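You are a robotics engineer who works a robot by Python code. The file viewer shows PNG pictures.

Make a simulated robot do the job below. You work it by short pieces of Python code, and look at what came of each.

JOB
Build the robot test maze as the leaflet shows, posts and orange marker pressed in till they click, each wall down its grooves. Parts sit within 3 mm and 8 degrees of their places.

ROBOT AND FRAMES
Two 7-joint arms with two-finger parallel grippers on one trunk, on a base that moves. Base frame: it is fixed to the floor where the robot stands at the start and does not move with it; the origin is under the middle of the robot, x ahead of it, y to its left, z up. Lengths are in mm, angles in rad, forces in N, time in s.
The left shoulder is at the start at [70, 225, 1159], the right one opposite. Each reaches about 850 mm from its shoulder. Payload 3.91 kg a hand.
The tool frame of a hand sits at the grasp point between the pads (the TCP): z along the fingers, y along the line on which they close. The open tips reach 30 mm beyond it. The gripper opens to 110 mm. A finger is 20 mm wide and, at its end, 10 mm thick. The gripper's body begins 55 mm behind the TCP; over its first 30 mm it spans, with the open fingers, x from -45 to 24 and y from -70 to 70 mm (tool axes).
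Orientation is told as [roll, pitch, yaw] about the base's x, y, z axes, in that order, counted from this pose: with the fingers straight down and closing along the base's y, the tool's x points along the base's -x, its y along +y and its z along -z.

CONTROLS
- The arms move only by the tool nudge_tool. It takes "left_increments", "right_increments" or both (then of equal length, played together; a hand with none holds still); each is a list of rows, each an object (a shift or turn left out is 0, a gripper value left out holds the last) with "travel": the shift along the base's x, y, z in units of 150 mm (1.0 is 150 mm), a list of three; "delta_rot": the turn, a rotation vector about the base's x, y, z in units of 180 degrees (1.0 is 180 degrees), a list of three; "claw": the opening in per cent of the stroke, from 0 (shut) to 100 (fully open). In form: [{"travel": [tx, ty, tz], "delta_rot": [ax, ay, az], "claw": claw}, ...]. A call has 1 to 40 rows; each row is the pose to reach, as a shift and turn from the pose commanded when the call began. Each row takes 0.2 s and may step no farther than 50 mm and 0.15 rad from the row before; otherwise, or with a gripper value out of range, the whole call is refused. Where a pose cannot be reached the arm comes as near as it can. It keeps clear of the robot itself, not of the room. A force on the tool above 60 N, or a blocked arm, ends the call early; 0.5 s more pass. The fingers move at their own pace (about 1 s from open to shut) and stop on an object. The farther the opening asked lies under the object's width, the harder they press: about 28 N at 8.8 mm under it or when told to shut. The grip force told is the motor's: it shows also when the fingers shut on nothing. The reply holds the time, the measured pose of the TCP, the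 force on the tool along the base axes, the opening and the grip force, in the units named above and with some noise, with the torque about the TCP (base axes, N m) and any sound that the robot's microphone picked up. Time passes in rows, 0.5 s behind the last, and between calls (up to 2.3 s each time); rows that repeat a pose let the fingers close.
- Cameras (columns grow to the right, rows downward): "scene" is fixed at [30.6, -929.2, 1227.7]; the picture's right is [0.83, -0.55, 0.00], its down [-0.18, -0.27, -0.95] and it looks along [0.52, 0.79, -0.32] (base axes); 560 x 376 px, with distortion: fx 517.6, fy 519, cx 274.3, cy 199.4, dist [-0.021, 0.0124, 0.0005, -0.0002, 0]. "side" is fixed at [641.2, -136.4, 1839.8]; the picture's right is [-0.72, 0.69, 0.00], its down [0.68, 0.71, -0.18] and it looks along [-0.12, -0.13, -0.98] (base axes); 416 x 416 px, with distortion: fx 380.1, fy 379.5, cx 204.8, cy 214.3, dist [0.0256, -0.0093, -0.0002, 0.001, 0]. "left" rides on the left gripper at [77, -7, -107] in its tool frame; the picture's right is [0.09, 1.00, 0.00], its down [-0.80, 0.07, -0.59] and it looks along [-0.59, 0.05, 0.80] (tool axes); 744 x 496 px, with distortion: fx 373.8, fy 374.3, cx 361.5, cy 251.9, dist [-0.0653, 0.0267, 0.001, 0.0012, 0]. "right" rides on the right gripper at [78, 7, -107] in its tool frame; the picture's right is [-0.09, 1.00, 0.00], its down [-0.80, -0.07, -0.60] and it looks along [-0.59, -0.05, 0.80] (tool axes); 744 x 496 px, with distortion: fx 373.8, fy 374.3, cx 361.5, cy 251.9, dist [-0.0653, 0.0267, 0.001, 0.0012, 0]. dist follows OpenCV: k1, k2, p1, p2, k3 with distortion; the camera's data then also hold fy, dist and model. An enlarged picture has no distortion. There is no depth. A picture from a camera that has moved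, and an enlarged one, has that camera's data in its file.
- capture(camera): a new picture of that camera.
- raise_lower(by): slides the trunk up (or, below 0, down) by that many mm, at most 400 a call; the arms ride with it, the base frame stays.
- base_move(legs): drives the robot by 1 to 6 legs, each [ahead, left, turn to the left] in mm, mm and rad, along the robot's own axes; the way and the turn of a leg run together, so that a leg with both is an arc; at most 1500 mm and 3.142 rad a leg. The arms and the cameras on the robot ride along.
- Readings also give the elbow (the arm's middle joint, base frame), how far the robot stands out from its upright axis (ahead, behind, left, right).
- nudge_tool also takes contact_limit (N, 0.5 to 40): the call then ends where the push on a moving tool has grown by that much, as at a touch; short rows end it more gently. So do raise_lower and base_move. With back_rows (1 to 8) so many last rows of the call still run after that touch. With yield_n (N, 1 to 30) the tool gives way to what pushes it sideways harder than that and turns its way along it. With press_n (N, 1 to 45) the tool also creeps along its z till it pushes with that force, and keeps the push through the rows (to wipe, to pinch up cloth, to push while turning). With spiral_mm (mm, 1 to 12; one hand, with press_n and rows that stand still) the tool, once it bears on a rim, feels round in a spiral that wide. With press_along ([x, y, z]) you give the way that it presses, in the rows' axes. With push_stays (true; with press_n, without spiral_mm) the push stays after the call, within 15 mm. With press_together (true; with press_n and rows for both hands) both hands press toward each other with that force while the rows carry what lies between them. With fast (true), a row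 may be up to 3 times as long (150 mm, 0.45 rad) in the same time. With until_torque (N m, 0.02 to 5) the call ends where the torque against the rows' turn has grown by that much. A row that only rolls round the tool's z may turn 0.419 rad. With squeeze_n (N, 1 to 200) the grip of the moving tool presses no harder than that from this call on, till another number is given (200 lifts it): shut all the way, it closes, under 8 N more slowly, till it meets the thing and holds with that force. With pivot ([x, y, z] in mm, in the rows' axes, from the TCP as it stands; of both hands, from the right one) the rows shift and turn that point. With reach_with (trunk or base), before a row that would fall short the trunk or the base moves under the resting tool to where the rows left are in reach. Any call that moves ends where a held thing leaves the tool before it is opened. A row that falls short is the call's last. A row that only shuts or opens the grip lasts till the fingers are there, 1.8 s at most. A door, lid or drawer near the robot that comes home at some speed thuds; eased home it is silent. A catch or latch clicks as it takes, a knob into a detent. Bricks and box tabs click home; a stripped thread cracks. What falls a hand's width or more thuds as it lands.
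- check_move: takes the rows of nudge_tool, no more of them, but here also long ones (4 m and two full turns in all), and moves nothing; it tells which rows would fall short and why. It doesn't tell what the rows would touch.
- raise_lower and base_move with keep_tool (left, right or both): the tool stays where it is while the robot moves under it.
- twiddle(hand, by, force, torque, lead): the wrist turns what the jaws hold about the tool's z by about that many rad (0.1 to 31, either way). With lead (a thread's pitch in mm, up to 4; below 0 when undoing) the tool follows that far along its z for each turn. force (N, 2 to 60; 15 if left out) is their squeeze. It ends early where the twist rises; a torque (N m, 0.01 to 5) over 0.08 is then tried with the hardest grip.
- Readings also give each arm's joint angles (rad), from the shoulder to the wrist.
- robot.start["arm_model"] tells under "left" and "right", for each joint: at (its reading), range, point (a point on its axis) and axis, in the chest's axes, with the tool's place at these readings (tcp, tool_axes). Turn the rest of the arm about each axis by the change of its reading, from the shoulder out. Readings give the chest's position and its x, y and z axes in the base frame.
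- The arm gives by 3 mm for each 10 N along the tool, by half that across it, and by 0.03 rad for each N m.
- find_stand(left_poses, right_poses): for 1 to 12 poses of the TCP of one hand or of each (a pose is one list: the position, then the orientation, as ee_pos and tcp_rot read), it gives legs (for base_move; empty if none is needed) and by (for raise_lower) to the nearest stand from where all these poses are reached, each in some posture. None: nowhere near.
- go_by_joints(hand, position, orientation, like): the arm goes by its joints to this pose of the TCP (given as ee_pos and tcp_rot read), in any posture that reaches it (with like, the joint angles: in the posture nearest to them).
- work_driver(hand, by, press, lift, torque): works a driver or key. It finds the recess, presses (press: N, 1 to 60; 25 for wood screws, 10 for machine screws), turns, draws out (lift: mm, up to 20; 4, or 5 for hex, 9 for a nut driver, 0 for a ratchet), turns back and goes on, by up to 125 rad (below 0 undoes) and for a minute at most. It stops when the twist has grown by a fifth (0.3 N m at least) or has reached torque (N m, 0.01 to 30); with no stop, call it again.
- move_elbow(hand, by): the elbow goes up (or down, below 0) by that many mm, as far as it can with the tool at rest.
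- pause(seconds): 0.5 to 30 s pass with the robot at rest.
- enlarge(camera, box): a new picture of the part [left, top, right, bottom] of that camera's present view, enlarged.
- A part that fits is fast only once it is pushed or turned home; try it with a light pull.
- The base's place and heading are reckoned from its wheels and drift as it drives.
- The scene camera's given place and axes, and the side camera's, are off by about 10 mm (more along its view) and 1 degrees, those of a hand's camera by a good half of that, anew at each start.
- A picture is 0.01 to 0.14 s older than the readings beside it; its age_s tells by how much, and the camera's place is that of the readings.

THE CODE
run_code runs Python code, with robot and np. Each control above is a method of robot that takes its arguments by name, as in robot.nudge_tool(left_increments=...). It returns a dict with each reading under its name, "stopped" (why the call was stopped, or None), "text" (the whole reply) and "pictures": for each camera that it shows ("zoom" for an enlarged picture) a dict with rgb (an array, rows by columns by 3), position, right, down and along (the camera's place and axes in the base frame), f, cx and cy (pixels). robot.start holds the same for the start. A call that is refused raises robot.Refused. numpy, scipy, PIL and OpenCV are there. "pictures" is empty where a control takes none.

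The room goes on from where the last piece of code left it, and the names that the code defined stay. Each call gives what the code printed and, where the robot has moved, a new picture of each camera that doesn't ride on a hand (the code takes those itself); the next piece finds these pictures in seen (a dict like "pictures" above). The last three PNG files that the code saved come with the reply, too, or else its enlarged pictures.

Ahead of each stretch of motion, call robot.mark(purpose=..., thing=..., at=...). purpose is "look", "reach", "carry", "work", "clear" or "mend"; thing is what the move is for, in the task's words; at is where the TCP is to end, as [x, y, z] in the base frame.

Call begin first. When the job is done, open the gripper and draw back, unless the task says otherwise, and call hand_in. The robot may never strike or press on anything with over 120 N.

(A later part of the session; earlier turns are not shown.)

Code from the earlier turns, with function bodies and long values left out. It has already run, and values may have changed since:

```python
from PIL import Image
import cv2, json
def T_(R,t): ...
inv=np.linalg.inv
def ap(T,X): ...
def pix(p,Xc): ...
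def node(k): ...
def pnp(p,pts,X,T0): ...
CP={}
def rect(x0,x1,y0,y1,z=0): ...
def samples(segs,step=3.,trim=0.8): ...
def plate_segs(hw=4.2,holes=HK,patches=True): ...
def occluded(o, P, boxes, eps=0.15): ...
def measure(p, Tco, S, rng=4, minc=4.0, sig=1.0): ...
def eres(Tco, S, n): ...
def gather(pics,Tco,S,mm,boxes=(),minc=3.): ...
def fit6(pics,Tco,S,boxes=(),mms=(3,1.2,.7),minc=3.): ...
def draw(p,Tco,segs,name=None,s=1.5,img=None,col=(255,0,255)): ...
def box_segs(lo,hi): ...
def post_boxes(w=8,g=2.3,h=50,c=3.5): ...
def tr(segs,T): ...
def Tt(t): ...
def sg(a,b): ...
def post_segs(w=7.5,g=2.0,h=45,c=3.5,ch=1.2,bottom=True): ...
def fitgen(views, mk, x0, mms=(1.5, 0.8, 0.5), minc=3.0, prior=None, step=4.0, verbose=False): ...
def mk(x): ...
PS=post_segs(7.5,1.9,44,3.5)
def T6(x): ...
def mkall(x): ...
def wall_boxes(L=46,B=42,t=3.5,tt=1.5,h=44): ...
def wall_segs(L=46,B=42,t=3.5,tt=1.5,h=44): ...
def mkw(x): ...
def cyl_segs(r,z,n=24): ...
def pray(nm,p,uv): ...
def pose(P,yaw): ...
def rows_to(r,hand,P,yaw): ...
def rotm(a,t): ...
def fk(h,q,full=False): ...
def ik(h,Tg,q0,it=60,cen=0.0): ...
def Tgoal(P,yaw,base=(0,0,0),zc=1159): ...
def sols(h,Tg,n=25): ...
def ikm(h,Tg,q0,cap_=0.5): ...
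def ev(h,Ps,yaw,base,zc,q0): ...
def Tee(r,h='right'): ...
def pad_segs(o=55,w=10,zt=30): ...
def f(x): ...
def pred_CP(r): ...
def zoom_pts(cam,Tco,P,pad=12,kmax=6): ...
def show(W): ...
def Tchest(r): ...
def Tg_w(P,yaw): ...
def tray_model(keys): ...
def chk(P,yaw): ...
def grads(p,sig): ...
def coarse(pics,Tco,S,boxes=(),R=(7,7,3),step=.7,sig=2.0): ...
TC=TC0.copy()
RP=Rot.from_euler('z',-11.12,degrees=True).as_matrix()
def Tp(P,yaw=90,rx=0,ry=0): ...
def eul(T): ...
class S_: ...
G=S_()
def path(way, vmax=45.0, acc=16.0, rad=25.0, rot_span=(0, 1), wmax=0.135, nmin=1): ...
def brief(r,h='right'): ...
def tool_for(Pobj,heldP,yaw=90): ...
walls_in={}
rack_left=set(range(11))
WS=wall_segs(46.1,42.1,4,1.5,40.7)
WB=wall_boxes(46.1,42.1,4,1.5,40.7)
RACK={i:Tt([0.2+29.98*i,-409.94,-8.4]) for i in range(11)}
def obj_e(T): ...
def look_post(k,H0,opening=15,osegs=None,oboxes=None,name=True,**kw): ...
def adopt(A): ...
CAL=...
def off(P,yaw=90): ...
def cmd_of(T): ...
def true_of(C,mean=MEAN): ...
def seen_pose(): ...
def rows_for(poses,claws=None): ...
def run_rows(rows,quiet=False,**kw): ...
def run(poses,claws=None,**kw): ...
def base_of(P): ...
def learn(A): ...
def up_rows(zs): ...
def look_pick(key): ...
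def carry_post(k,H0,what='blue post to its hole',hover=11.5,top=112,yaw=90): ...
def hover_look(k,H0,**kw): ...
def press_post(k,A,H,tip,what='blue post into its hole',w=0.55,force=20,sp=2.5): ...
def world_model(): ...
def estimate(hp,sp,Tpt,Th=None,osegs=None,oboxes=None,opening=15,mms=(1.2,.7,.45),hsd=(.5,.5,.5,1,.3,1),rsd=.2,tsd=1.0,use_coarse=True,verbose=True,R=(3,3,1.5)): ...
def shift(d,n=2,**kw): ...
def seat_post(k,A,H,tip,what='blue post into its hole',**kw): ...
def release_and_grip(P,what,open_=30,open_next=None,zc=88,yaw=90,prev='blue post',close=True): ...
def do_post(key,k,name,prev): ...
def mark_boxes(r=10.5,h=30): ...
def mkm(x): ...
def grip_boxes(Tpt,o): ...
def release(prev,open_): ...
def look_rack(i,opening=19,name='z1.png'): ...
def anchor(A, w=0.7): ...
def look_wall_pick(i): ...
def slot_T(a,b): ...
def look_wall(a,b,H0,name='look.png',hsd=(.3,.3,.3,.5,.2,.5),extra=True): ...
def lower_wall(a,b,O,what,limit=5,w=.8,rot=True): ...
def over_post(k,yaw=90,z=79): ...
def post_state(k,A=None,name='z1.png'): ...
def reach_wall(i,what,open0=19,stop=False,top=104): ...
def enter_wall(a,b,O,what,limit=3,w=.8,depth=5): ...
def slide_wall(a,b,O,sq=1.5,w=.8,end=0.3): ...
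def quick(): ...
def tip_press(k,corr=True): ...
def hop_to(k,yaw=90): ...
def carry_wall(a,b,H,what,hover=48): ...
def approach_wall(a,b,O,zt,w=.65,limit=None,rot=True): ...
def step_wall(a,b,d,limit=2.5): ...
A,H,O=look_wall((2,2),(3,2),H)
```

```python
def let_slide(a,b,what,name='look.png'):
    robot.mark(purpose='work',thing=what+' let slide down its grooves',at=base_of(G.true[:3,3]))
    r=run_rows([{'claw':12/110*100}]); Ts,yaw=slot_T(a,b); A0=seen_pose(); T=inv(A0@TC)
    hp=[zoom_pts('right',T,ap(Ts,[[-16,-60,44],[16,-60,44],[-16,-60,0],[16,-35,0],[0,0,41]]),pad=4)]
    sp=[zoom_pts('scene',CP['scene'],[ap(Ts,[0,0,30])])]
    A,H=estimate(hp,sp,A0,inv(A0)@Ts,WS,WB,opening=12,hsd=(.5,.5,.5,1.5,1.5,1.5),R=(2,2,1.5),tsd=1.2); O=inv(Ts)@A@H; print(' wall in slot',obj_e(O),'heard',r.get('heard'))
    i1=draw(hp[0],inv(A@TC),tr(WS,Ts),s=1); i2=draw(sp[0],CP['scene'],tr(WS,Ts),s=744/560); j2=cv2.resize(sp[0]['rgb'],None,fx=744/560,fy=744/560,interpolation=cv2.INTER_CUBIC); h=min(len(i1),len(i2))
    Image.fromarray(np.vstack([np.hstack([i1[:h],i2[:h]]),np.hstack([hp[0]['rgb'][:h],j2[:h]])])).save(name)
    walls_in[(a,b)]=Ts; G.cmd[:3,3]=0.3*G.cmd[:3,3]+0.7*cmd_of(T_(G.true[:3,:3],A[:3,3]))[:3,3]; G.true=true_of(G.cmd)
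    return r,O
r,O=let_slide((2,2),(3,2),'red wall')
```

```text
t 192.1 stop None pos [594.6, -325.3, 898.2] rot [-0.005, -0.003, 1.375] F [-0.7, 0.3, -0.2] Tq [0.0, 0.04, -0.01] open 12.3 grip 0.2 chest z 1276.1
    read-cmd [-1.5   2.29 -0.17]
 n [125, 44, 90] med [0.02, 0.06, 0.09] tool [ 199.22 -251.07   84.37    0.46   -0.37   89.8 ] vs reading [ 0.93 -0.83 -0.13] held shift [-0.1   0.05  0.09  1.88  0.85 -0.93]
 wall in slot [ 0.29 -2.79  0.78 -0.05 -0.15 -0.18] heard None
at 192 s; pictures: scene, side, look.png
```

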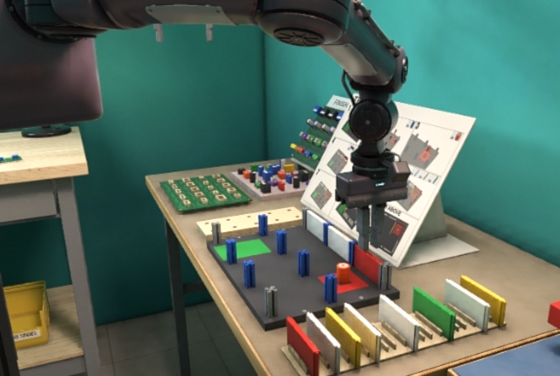

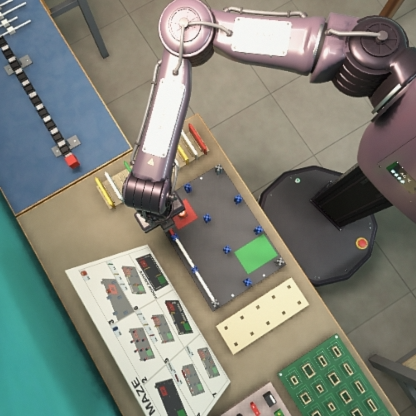

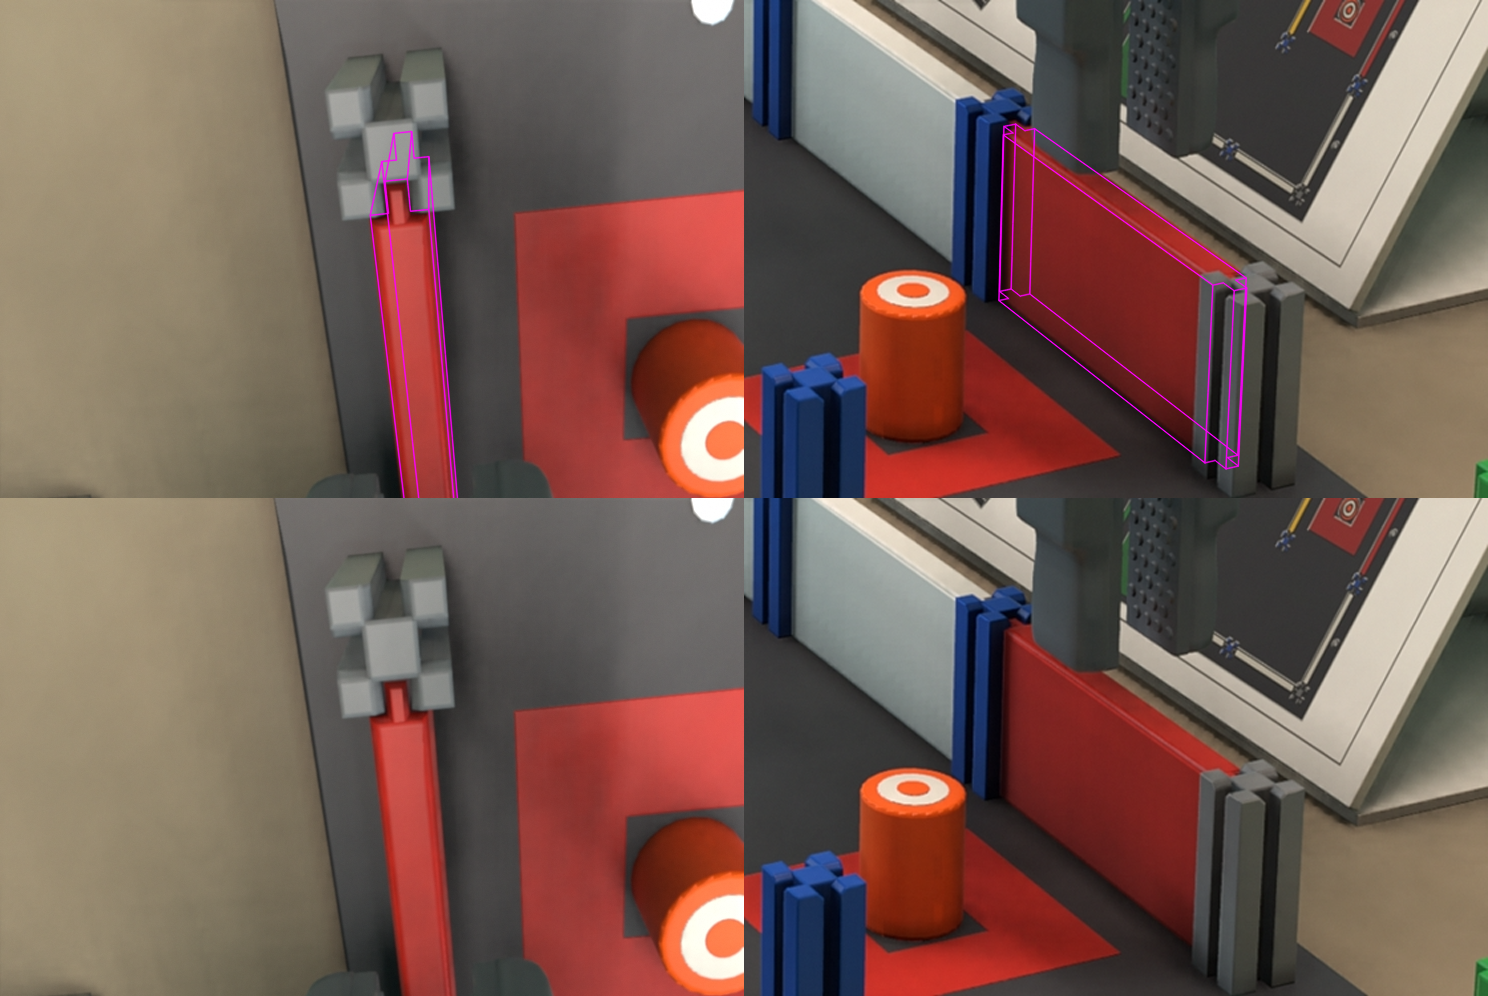

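```python
def let_slide(a,b,what,name='look.png'):
    robot.mark(purpose='work',thing=what+' let slide down its grooves',at=base_of(G.true[:3,3]))
    r=run_rows([{'claw':12/110*100}]); Ts,yaw=slot_T(a,b); A0=seen_pose(); T=inv(A0@TC)
    hp=[zoom_pts('right',T,ap(Ts,[[-16,-60,44],[16,-60,44],[-16,-60,0],[16,-35,0],[0,0,41]]),pad=4)]
    sp=[zoom_pts('scene',CP['scene'],[ap(Ts,[0,0,30])])]
    ws,wb=world_model(); walls_in[(a,b)]=Ts
    A,_=estimate(hp,[],A0,opening=12,R=(2,2,1.5),tsd=1.2,verbose=False); bx=wb+grip_boxes(A,12)
    def mkw_(x):
        Tw=Ts@T6([x[0],0,x[1],x[2],0,0]); return tr(WS,Tw),bx+[(Tw,lo,hi) for lo,hi in WB]
    f=fitgen([(sp,CP['scene']),(hp,inv(A@TC))],mkw_,[0,0,0],mms=(1.5,.8,.5),prior=[.5,3,2]); print(' wall across, height, tilt',f[0],f[1],round(f[2],2),'heard',r.get('heard'))
    i1=draw(hp[0],inv(A@TC),tr(WS,Ts),s=1); i2=draw(sp[0],CP['scene'],tr(WS,Ts),s=744/560); h=min(len(i1),len(i2))
    Image.fromarray(np.hstack([i1[:h],i2[:h]])).save(name)
    G.cmd[:3,3]=0.3*G.cmd[:3,3]+0.7*cmd_of(T_(G.true[:3,:3],A[:3,3]))[:3,3]; G.true=true_of(G.cmd)
    return r,f[0]
def reach_wall(i,what,open0=19,top=100):
    P=RACK[i][:3,3]+[0,0,45.2]; S=G.true[:3,3].copy()
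    robot.mark(purpose='reach',thing=what,at=base_of(P))
    L=np.linalg.norm(P[:2]-S[:2])+top-S[2]+top-P[2]; f0=max(88-S[2],0)/L
    ps_=path([[S[0],S[1],top],[P[0],P[1],top],Tp(P)],rad=24,rot_span=(f0,1-(top-P[2]-10)/L))
    r=run(ps_+[ps_[-1]]*2,claws=[19]*len(ps_)+[19,0]); assert not r['stopped'] and 'pop' not in r['text'] and 6<r['right_opening']<9
    return look_wall_pick(i)
H=reach_wall(9,'white wall')
r=carry_wall((0,1),(0,2),H,'white wall to the left far grooves',hover=49)
A,H,O=look_wall((0,1),(0,2),H); learn(A)
```

```text
t 195.3 stop None pos [634.0, -497.5, 850.1] rot [-0.002, 0.006, 1.376] F [-1.0, -0.1, 1.6] Tq [-0.01, 0.04, 0.01] open 7.4 grip 27.4 chest z 1277.2
    read-cmd [ 0.11 -0.71 -0.05]
 n [141] med [0.09] tool [ 269.81 -412.36   39.1    -0.04    0.04   89.79] vs reading [-0.46 -1.74  1.9 ] 
 n [73, 91, 100] med [0.09, 0.07, 0.05] tool [ 270.07 -412.22   38.51   -0.     -0.08   89.77] vs reading [ 0.26  0.14 -0.6 ] held shift [-0.1   0.17  0.03  0.7  -0.2  -0.93]
 wall in tool [-1.62 -0.12 46.57] wall - rack [ 0.24 -0.66  0.33 -0.13 -0.02 -0.04]
t 200.0 stop None pos [597.7, -71.1, 908.8] rot [0.002, 0.002, 2.945] F [-0.1, 0.6, 0.7] Tq [-0.03, -0.01, 0.01] open 7.4 grip 28.0 chest z 1274.1
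    read-cmd [ 0.03  0.49 -0.77]
 n [582, 158, 171] med [0.12, 0.14, 0.11] tool [152.29  -0.34  95.78  -0.05   0.08 179.8 ] vs reading [ 0.73 -0.7   0.52] held shift [-0.03 -0.35  0.18  0.28 -0.02  0.32]
 wall in slot (across, along, up, tilts) [-0.25 -0.6  48.9   0.3   0.15 -0.2 ] ends [-0.42 -0.6  48.66] [-0.09 -0.6  49.14]
at 200 s; pictures: scene, side, pick.png, look.png
```

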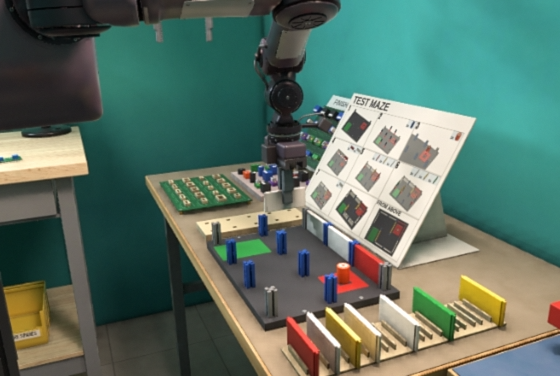

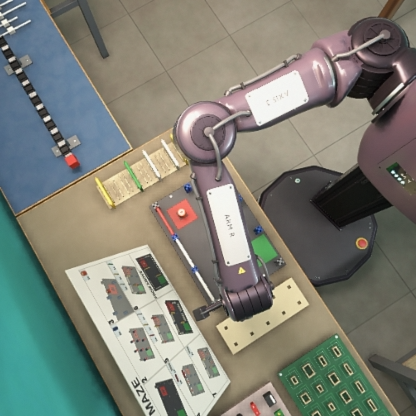

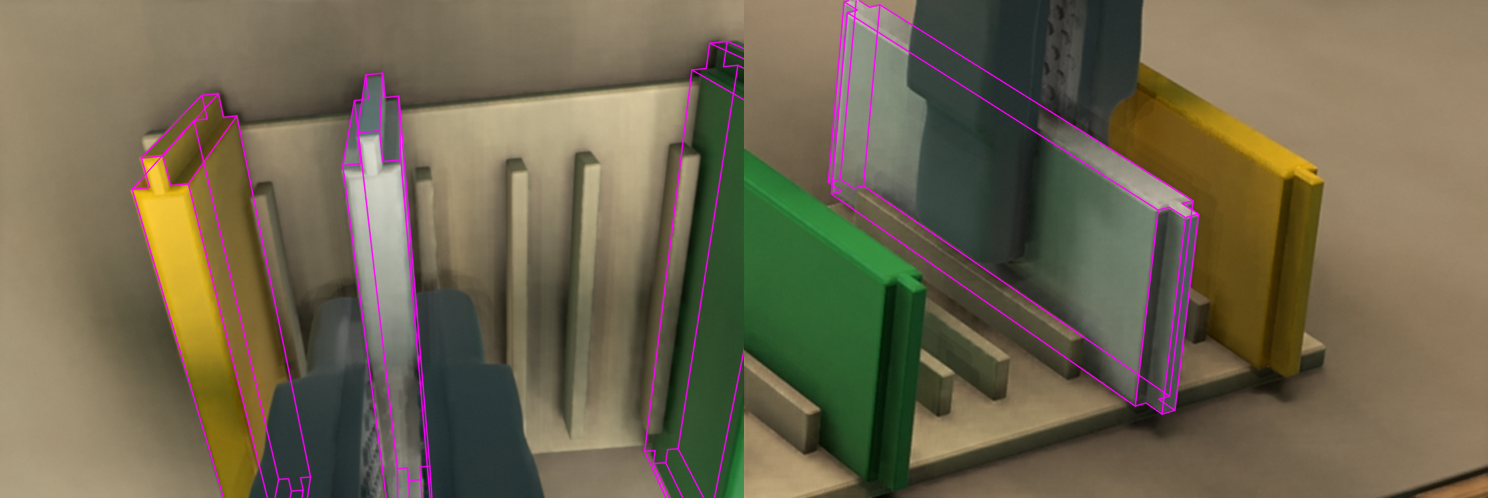

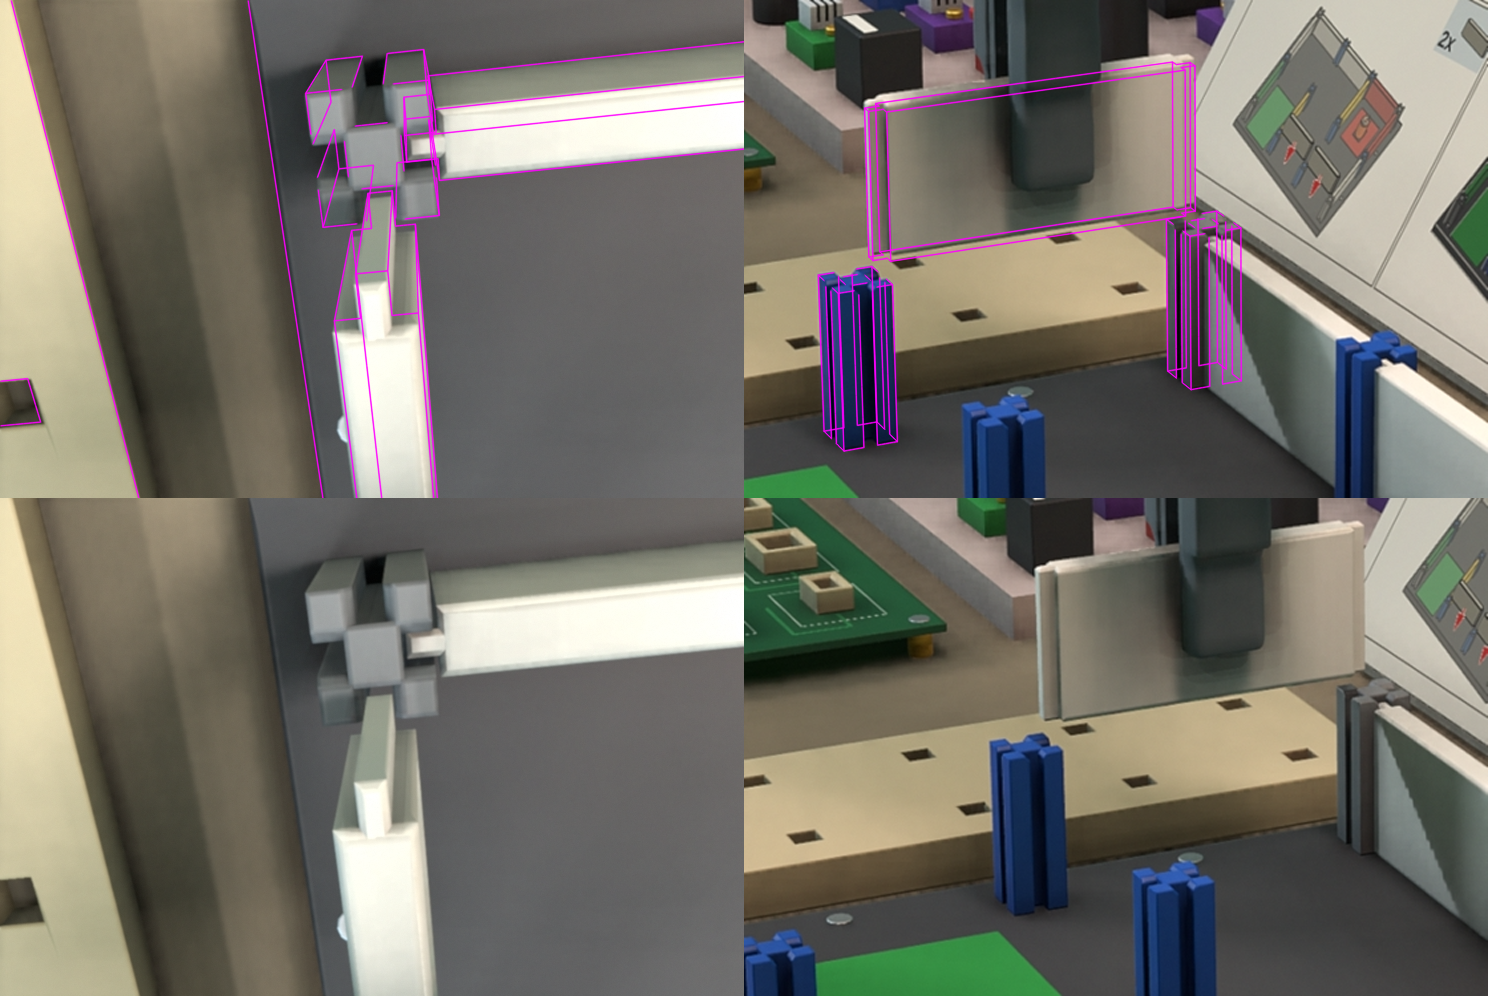

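```python
def score_grid(pics,Tco,S,boxes,Gd,sig=1.3):
    S=S[~occluded(inv(Tco)[:3,3],S[:,:3],boxes)]; tot=np.zeros(len(Gd)); W_=0
    for p in pics:
        gx,gy=grads(p,sig); Hh,W=gx.shape[:2]; C=ap(Tco,S[:,:3]); u0=pix(p,C); ok=(C[:,2]>20)&(u0[:,0]>25)&(u0[:,0]<W-25)&(u0[:,1]>25)&(u0[:,1]<Hh-25)
        if ok.sum()==0: continue
        Sx=S[ok];u0=u0[ok]; d=pix(p,ap(Tco,Sx[:,:3]+Sx[:,3:6]*Sx[:,6:7]))-u0; w=np.linalg.norm(d,axis=1); n=np.c_[-d[:,1],d[:,0]]/w[:,None]
        J=np.stack([pix(p,ap(Tco,Sx[:,:3]+e))-u0 for e in np.eye(3)],-1)
        uv=(u0[None]+np.einsum('sij,gj->gsi',J,Gd)).astype(np.float32)
        v=np.linalg.norm(cv2.remap(gx,uv[...,0],uv[...,1],cv2.INTER_LINEAR)*n[None,:,0:1]+cv2.remap(gy,uv[...,0],uv[...,1],cv2.INTER_LINEAR)*n[None,:,1:2],axis=-1)
        tot+=(np.sqrt(v+.5)*np.sqrt(w)).sum(1); W_+=np.sqrt(w).sum()
    return tot/max(W_,1e-9)
def coarse_held(hp,sp,A,H0,opening=8,R=3.):
    ws,wb=world_model(); bx=[b for b in wb if np.linalg.norm(b[0][:2,3]-A[:2,3])<230]+grip_boxes(A,opening)+[(A@H0,lo,hi) for lo,hi in WB]
    bo=[(inv(A@H0)@T,lo,hi) for T,lo,hi in bx]; SO=samples(WS,3); g=np.arange(-R,R+.01,.25)
    Gd=np.array([[0,y,z] for y in g for z in g])
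    s=score_grid(hp,inv(TC)@H0,SO,bo,Gd,2.0)+score_grid(sp,CP['scene']@A@H0,SO,bo,Gd,1.2)
    return H0@Tt(Gd[np.argmax(s)]),Gd[np.argmax(s)]
def look_wall(a,b,H0,name='look.png',hsd=(.3,.3,.3,.5,.2,.5),search=False):
    Ts,yaw=slot_T(a,b); A0=seen_pose(); T=inv(A0@TC); zb=(A0@H0)[2,3]
    hp=[zoom_pts('right',T,ap(Ts,[[-16,-60,44],[16,-60,44],[-16,-60,0],[16,-35,0],[0,-25,zb+41],[0,-25,zb]]),pad=4),
        zoom_pts('right',T,ap(Ts,[[-110,-60,44],[110,-60,44],[-100,50,0],[100,50,0]]),pad=4)]
    sp=[zoom_pts('scene',CP['scene'],[ap(Ts,[0,0,50])])]
    if search:
        A,_=estimate(hp,[],A0,opening=8,R=(3,3,2),tsd=1.2,verbose=False); H0,d=coarse_held(hp[:1],sp,A,H0); print(' held search',d)
    A,H=estimate(hp,sp,A0,H0,WS,WB,opening=8,hsd=hsd,R=(3,3,2),tsd=1.2,mms=(.9,.6,.45))
    O=inv(Ts)@A@H; e=obj_e(O)
    print(' wall in slot (across, along, up, tilts)',e,'ends',ap(O,[0,-46,0])-[0,-46,0],ap(O,[0,46,0])-[0,46,0])
    if name:
        m=world_model()[0]+tr(WS,A@H); i1=draw(hp[0],inv(A@TC),m,s=1); i2=draw(sp[0],CP['scene'],tr(WS,A@H)+tr(PS,Tt(node(a)))+tr(PS,Tt(node(b))),s=744/560)
        j2=cv2.resize(sp[-1]['rgb'],None,fx=744/560,fy=744/560,interpolation=cv2.INTER_CUBIC); h=min(len(i1),len(i2))
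        Image.fromarray(np.vstack([np.hstack([i1[:h],i2[:h]]),np.hstack([hp[0]['rgb'][:h],j2[:h]])])).save(name)
    G.hp,G.sp=hp,sp
    return A,H,O
bad=[i for i,c in enumerate(CAL) if abs(c[1][1]+412.22)<.1]; [CAL.pop(i) for i in bad]; CAL.pop()
A,H,O=look_wall((0,1),(0,2),H,search=True); learn(A); print(H[:3,3])
```

```text
held search [0.   0.25 1.75]
 n [586, 166, 120] med [0.12, 0.11, 0.09] tool [152.28  -0.36  95.79  -0.04   0.06 179.79] vs reading [ 0.72 -0.71  0.53] held shift [-0.06  0.06 -0.1   0.09  0.    0.12]
 wall in slot (across, along, up, tilts) [-0.32 -0.49 50.54  0.23  0.2  -0.11] ends [-0.41 -0.49 50.35] [-0.24 -0.49 50.72]
[-1.74 -0.06 45.26]
at 200 s; pictures: look.png
```

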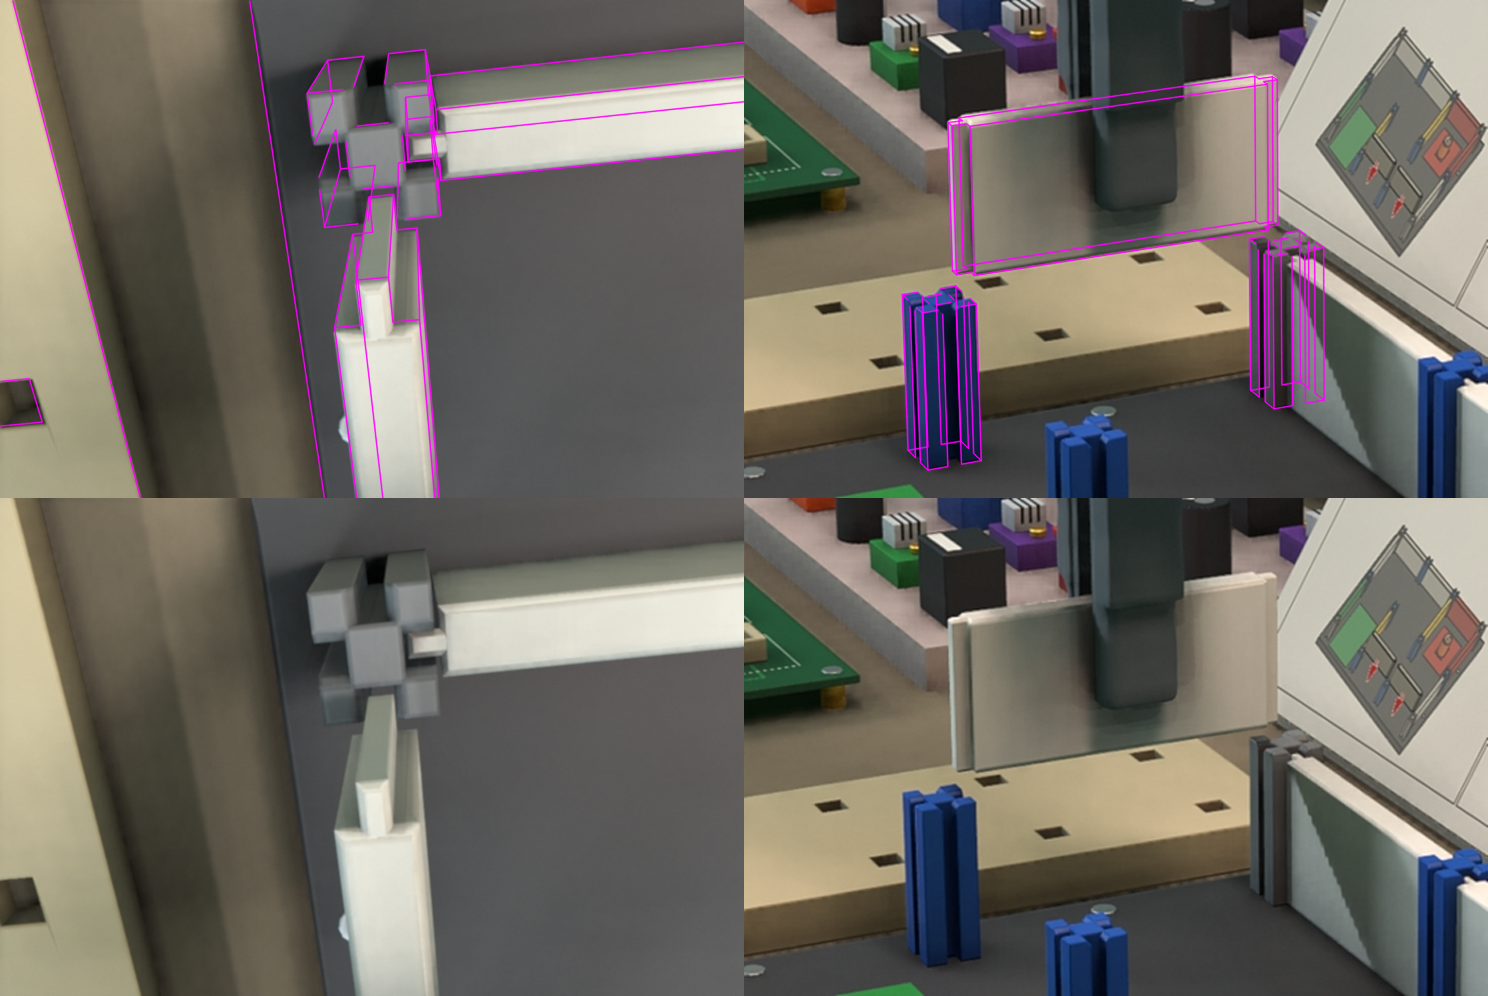

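```python
AH=A@H
def mkd(x):
    T=AH@T6([0,x[0],x[1],x[2],0,0]); return tr(wall_segs(x[3],x[4],4,1.5,x[5]),T),[(T,lo,hi) for lo,hi in wall_boxes(x[3],x[4],4,1.5,x[5])]+grip_boxes(A,8)
print(fitgen([(G.sp,CP['scene'])],mkd,[0,0,0,46.1,42.1,40.7],mms=(.8,.5)))
def corr(e): return -np.sign(e)*max(abs(e)-.3,.5*abs(e)) if abs(e)>.15 else 0.
def set_in_mouth(a,b,H,O,what,nmax=4):
    robot.mark(purpose='work',thing=what+' into its groove mouths',at=base_of(G.true[:3,3]-[0,0,O[2,3]-42.7]))
    for it in range(nmax):
        e=obj_e(O); zhi=max(ap(O,[0,46,0])[2],ap(O,[0,-46,0])[2]); zlo=min(ap(O,[0,46,0])[2],ap(O,[0,-46,0])[2]); acr=max(abs(ap(O,[0,46,0])[0]),abs(ap(O,[0,-46,0])[0]))
        if zhi<43.55: return A,H,O,True
        if zlo>46.0: d=[corr(e[0]),corr(e[1]),44.9-zlo]
        elif abs(e[1])<.6 and acr<1.0 : d=[corr(e[0]) if abs(e[0])>.4 else 0,corr(e[1]) if abs(e[1])>.25 else 0,42.7-zhi]
        elif zlo>44.25: d=[corr(e[0]),corr(e[1]),min(0,44.6-zlo)]
        else: return A,H,O,False
        print('step',np.array(d)); r=step_wall(a,b,d)
        A_,H,O=look_wall(a,b,H)
        if r['stopped'] or 'pop' in r['text']: return A_,H,O,False
    zhi=max(ap(O,[0,46,0])[2],ap(O,[0,-46,0])[2])
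    return A_,H,O,zhi<43.55
A,H,O,ok=set_in_mouth((0,1),(0,2),H,O,'white wall'); print(ok)
```

```text
(array([ 0.1 ,  0.  , -0.04, 46.03, 41.73, 41.47]), 102, np.float64(0.07225545494810388), array([0.05, 0.05, 0.06, 0.06, 0.05, 0.07]))
step [ 0.16  0.25 -5.45]
t 201.1 stop None pos [598.4, -71.9, 902.6] rot [0.002, 0.002, 2.945] F [0.1, -0.3, 0.1] Tq [0.04, -0.01, 0.0] open 7.4 grip 27.6 chest z 1274.1
    read-cmd [ 0.94 -0.52 -1.52]
 n [586, 170, 118] med [0.11, 0.1, 0.12] tool [152.33  -1.15  89.86  -0.07   0.07 179.79] vs reading [-0.71 -0.26  0.34] held shift [-0.03 -0.02  0.04  0.1  -0.03  0.12]
 wall in slot (across, along, up, tilts) [-1.13 -0.62 44.49  0.26  0.25 -0.15] ends [-1.24 -0.62 44.28] [-1.01 -0.62 44.69]
step [0.83 0.32 0.  ]
t 201.9 stop None pos [599.0, -72.0, 902.6] rot [0.002, 0.002, 2.945] F [0.7, 0.2, -0.9] Tq [-0.01, -0.02, -0.02] open 7.4 grip 27.8 chest z 1274.1
    read-cmd [ 1.7  -1.49 -1.52]
 n [586, 163, 118] med [0.12, 0.08, 0.1] tool [151.82  -0.52  90.01  -0.04   0.06 179.78] vs reading [-1.82  0.35  0.49] held shift [ 0.    0.01 -0.03 -0.03 -0.   -0.03]
 wall in slot (across, along, up, tilts) [-0.47 -0.09 44.67  0.24  0.22 -0.13] ends [-0.58 -0.09 44.47] [-0.37 -0.09 44.87]
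step [ 0.24  0.   -2.17]
t 202.8 stop None pos [597.3, -70.1, 901.3] rot [0.002, 0.002, 2.945] F [-0.5, -0.3, 0.4] Tq [0.02, -0.03, -0.02] open 7.4 grip 27.8 chest z 1274.1
    read-cmd [-0.05  0.18 -0.65]
 n [565, 163, 122] med [0.11, 0.1, 0.09] tool [151.97  -0.08  87.53  -0.07   0.05 179.81] vs reading [ 0.36 -0.74 -0.7 ] held shift [-0.02  0.07 -0.01 -0.05  0.01 -0.05]
 wall in slot (across, along, up, tilts) [-0.08 -0.25 42.24  0.16  0.27 -0.09] ends [-0.15 -0.25 42.11] [-0.   -0.25 42.37]
True
at 203 s; pictures: scene, side, look.png
```

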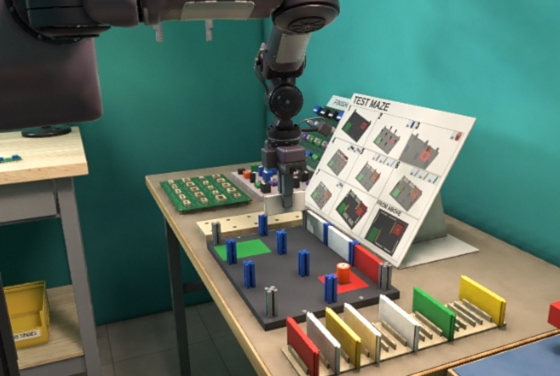

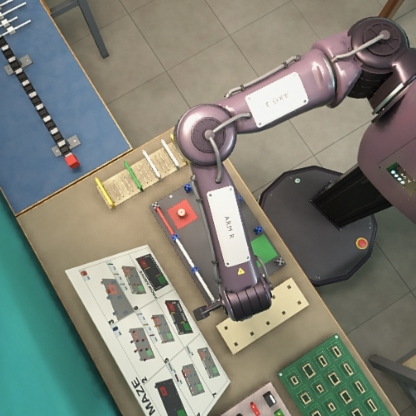

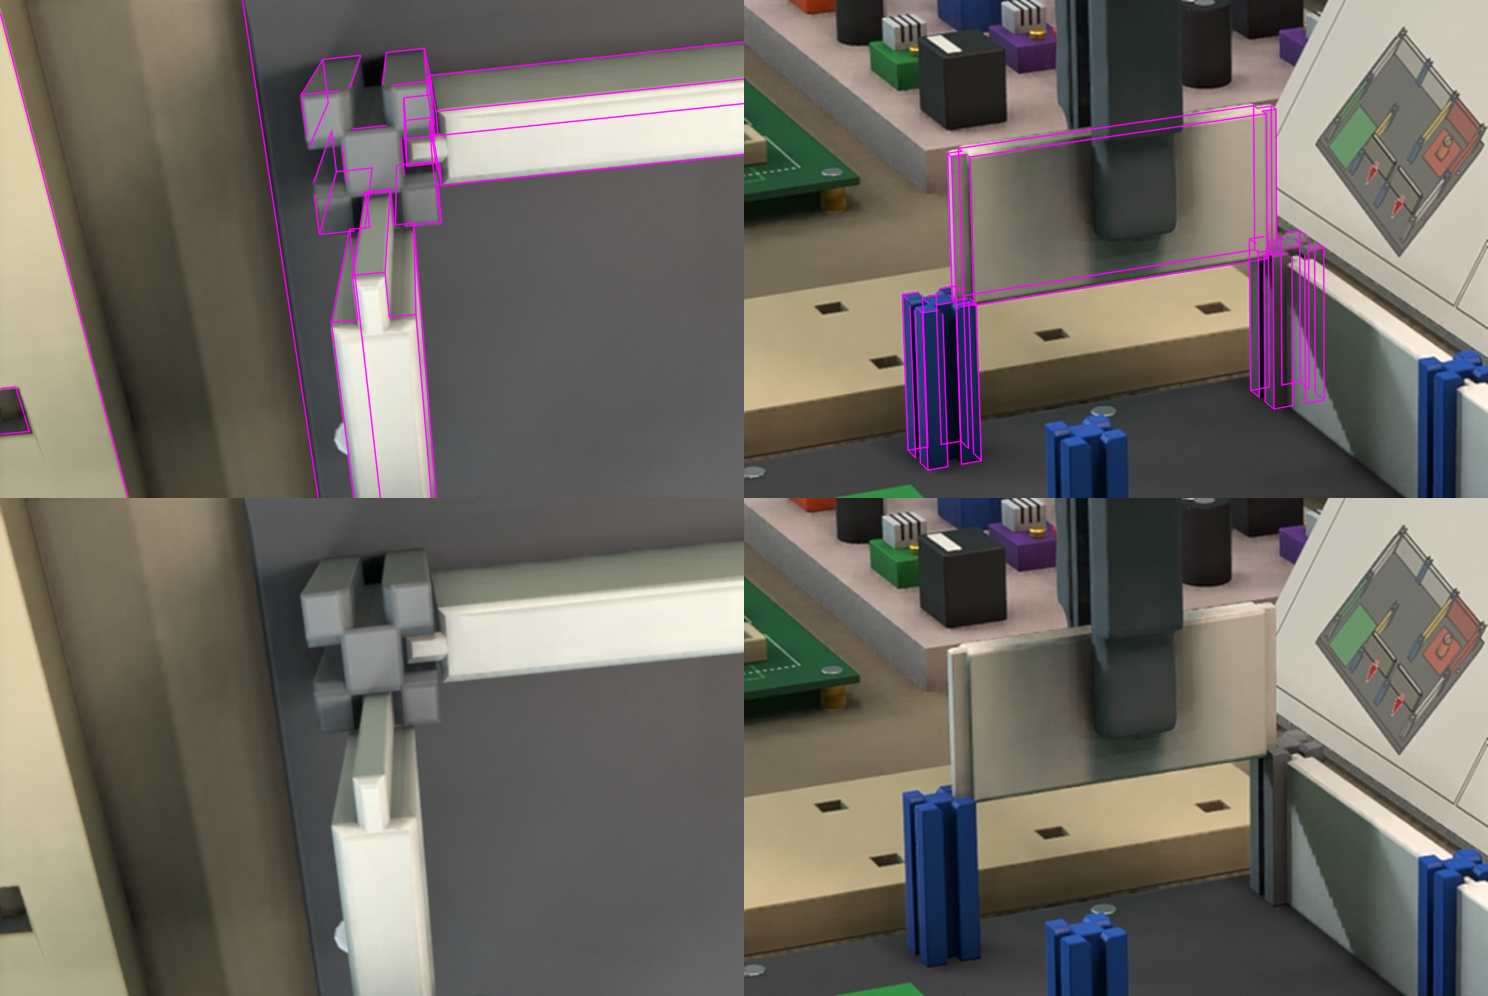

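```python
WS=wall_segs(46.0,41.9,4,1.5,41.5); WB=wall_boxes(46.0,41.9,4,1.5,41.5)
for i in RACK: RACK[i][2,3]=-8.8
def look_wall_pick(i):
    A0=seen_pose(); T=inv(A0@TC); n=RACK[i][:3,3]; rack_left.discard(i)
    hp=[zoom_pts('right',T,n+np.array([[-40,-50,0],[40,-50,0],[40,-50,41],[-40,-50,41],[0,15,41]]),pad=6)]
    # the wall stands in the rack: its height in the hand comes from the reading, its shift along the pads from the picture
    H0=inv(Tp(A0[:3,3]))@RACK[i]; H0[1,3]=-.1
    bo=[(inv(H0)@T_,lo,hi) for T_,lo,hi in grip_boxes(np.eye(4),8)]+[(np.eye(4),lo,hi) for lo,hi in WB]
    g=np.array([[0,y,0] for y in np.arange(-3.5,3.6,.2)]); d=g[np.argmax(score_grid(hp,inv(TC)@H0,samples(WS,3),bo,g,2.0))]; H=H0@Tt(d)
    print(' wall in tool',H[:3,3],d); draw(hp[0],inv(TC),tr(WS,H),'pick.png',s=1)
    return H
r,f=let_slide((0,1),(0,2),'white wall','slid.png'); assert abs(f[1])<1.2 and 'pop' not in r['text']
H=reach_wall(10,'yellow wall')
r=carry_wall((2,1),(2,2),H,'yellow wall to the grooves left of the marker',hover=48.5)
A,H,O=look_wall((2,1),(2,2),H,search=True); learn(A)
```

```text
t 203.7 stop None pos [597.1, -69.7, 901.6] rot [0.002, 0.0, 2.945] F [0.6, 0.2, 0.9] Tq [0.0, -0.01, 0.02] open 12.2 grip 0.1 chest z 1274.1
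    read-cmd [-0.25  0.58 -0.35]
 wall across, height, tilt [ 0.2  -0.03 -0.12] 103 0.16 heard None
t 209.0 stop None pos [663.4, -502.4, 848.5] rot [-0.006, 0.006, 1.379] F [0.3, 0.1, -0.5] Tq [0.01, 0.02, 0.01] open 7.5 grip 28.1 chest z 1277.9
    read-cmd [ 0.09  0.2  -1.14]
 wall in tool [-1.88 -0.1  44.51] [0.  2.1 0. ]
t 213.8 stop None pos [557.6, -265.5, 906.2] rot [0.002, -0.001, 2.952] F [-0.6, -0.4, 0.2] Tq [0.01, 0.0, -0.01] open 7.5 grip 27.6 chest z 1276.6
    read-cmd [-1.04  1.   -0.43]
 held search [0.  0.  1.5]
 n [740, 165, 120] med [0.11, 0.1, 0.07] tool [ 149.9  -199.23   91.81   -0.09    0.22  180.22] vs reading [-0.77  0.1  -1.23] held shift [-0.07 -0.07 -0.03  0.17 -0.1   0.08]
 wall in slot (across, along, up, tilts) [ 0.85  2.02 48.73  0.29  0.16  0.26] ends [ 1.05  2.02 48.5 ] [ 0.64  2.02 48.97]
at 214 s; pictures: scene, side, slid.png, pick.png, look.png
```

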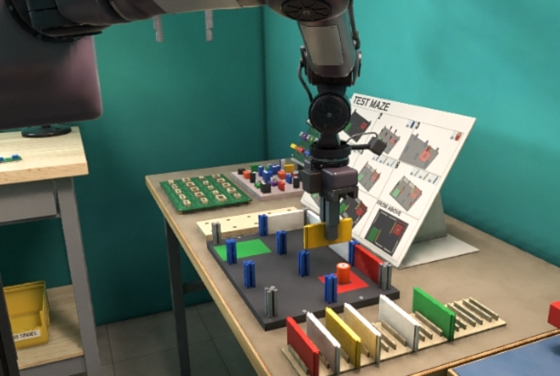

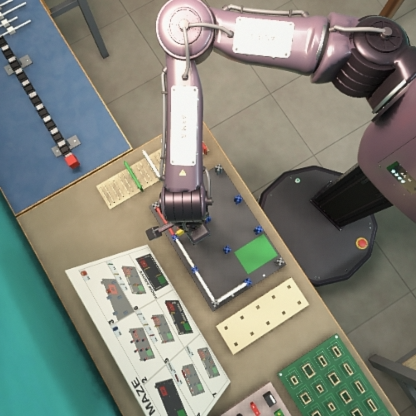

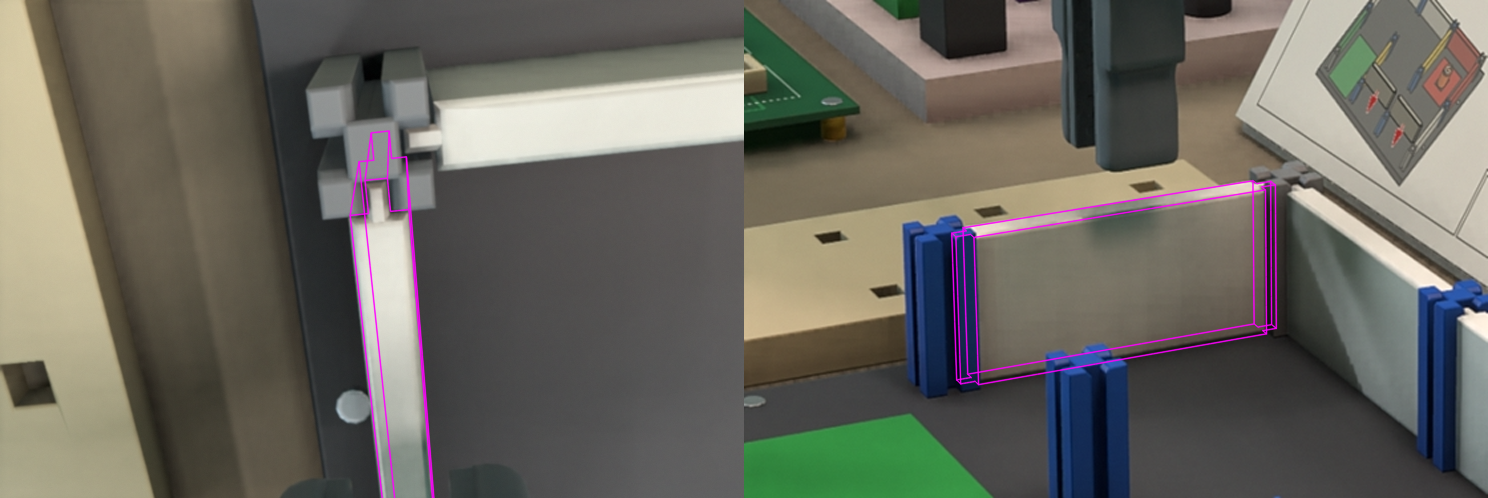

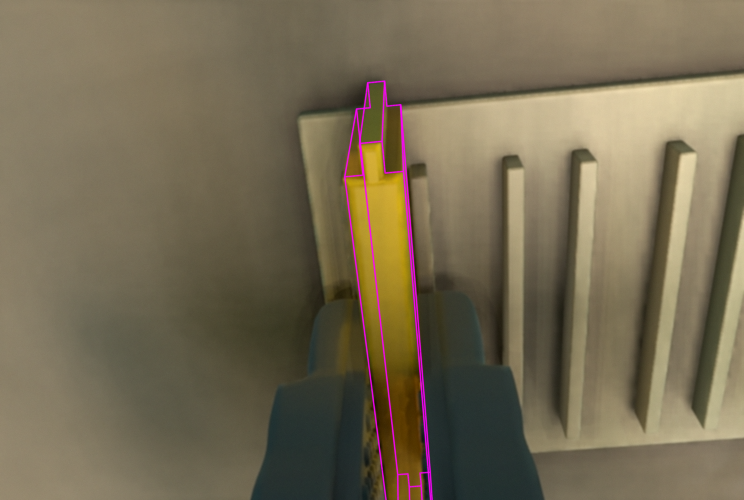

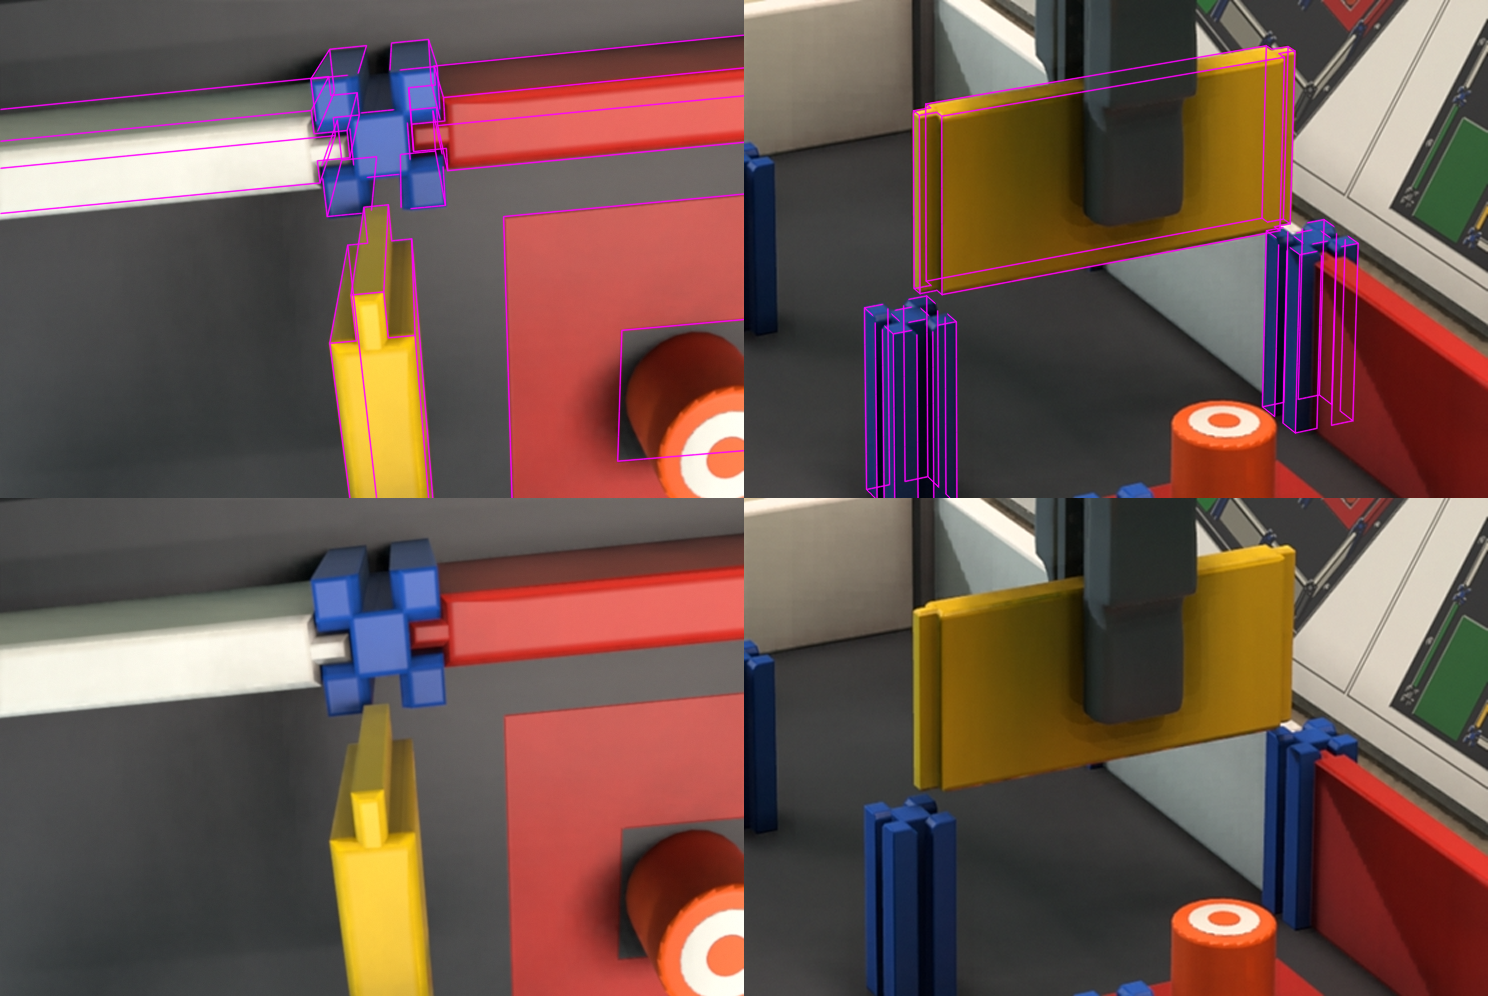

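```python
A,H,O,ok=set_in_mouth((2,1),(2,2),H,O,'yellow wall'); print(ok)
```

```text
step [-0.55 -1.72 -3.6 ]
t 214.5 stop None pos [559.1, -266.9, 902.5] rot [0.002, -0.003, 2.952] F [-0.3, -0.3, 0.1] Tq [0.02, 0.03, -0.03] open 7.5 grip 27.8 chest z 1276.6
    read-cmd [-1.12  0.47 -0.52]
 n [781, 161, 116] med [0.14, 0.09, 0.06] tool [ 152.91 -200.02   88.72   -0.03    0.23  180.14] vs reading [1.09 0.29 0.33] held shift [ 0.01  0.    0.05 -0.08 -0.07  0.12]
 wall in slot (across, along, up, tilts) [ 0.18 -0.9  45.52  0.3   0.09  0.12] ends [ 0.28 -0.9  45.28] [ 0.08 -0.9  45.76]
step [-0.09  0.6  -0.68]
t 215.3 stop None pos [559.6, -265.9, 901.0] rot [0.002, -0.001, 2.952] F [-0.1, 0.4, -0.4] Tq [-0.02, -0.01, 0.0] open 7.5 grip 28.1 chest z 1276.6
    read-cmd [-0.02  1.44 -1.35]
 n [766, 168, 124] med [0.12, 0.1, 0.08] tool [ 152.88 -199.74   87.65   -0.08    0.22  180.19] vs reading [ 0.76 -0.52  0.76] held shift [-0.02 -0.06 -0.02  0.14  0.01 -0.15]
 wall in slot (across, along, up, tilts) [ 0.39 -0.97 44.6   0.35  0.16  0.19] ends [ 0.55 -0.97 44.32] [ 0.24 -0.97 44.88]
step [-0.2   0.67  0.  ]
t 216.1 stop None pos [559.1, -266.4, 901.3] rot [0.002, -0.001, 2.952] F [0.3, 0.0, 0.4] Tq [0.01, 0.01, 0.0] open 7.5 grip 27.6 chest z 1276.6
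    read-cmd [ 0.18  1.01 -1.05]
 n [772, 162, 127] med [0.13, 0.1, 0.08] tool [ 152.48 -200.34   87.93   -0.1     0.23  180.2 ] vs reading [ 0.75 -0.52  0.74] held shift [ 0.05 -0.   -0.   -0.    0.    0.01]
 wall in slot (across, along, up, tilts) [-0.18 -0.56 44.87  0.36  0.12  0.21] ends [-0.01 -0.56 44.58] [-0.35 -0.56 45.16]
step [ 0.    0.28 -2.46]
t 217.2 stop stopped in row 3 (right hand): the force on the tool changed by as much as was asked; the commanded pose now lies on the row's line, as far along as the tool got pos [559.4, -265.6, 900.7] rot [0.004, -0.003, 2.952] F [0.1, 0.0, -0.2] Tq [-0.04, 0.01, 0.02] open 7.5 grip 28.5 chest z 1276.6
    stopped in row 3 (right hand): the force on the tool changed by as much as was asked; the commanded pose now lies on the row's line, as far along as the tool got
    read-cmd [0. 0. 0.]
 n [765, 172, 129] med [0.13, 0.1, 0.09] tool [ 152.69 -199.55   87.34   -0.11    0.27  180.19] vs reading [ 0.82 -0.59  0.75] held shift [-0.04  0.04 -0.01 -0.01 -0.01  0.03]
 wall in slot (across, along, up, tilts) [ 0.58 -0.77 44.25  0.36  0.17  0.21] ends [ 0.75 -0.76 43.96] [ 0.41 -0.77 44.54]
False
at 217 s; pictures: scene, side, look.png
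```

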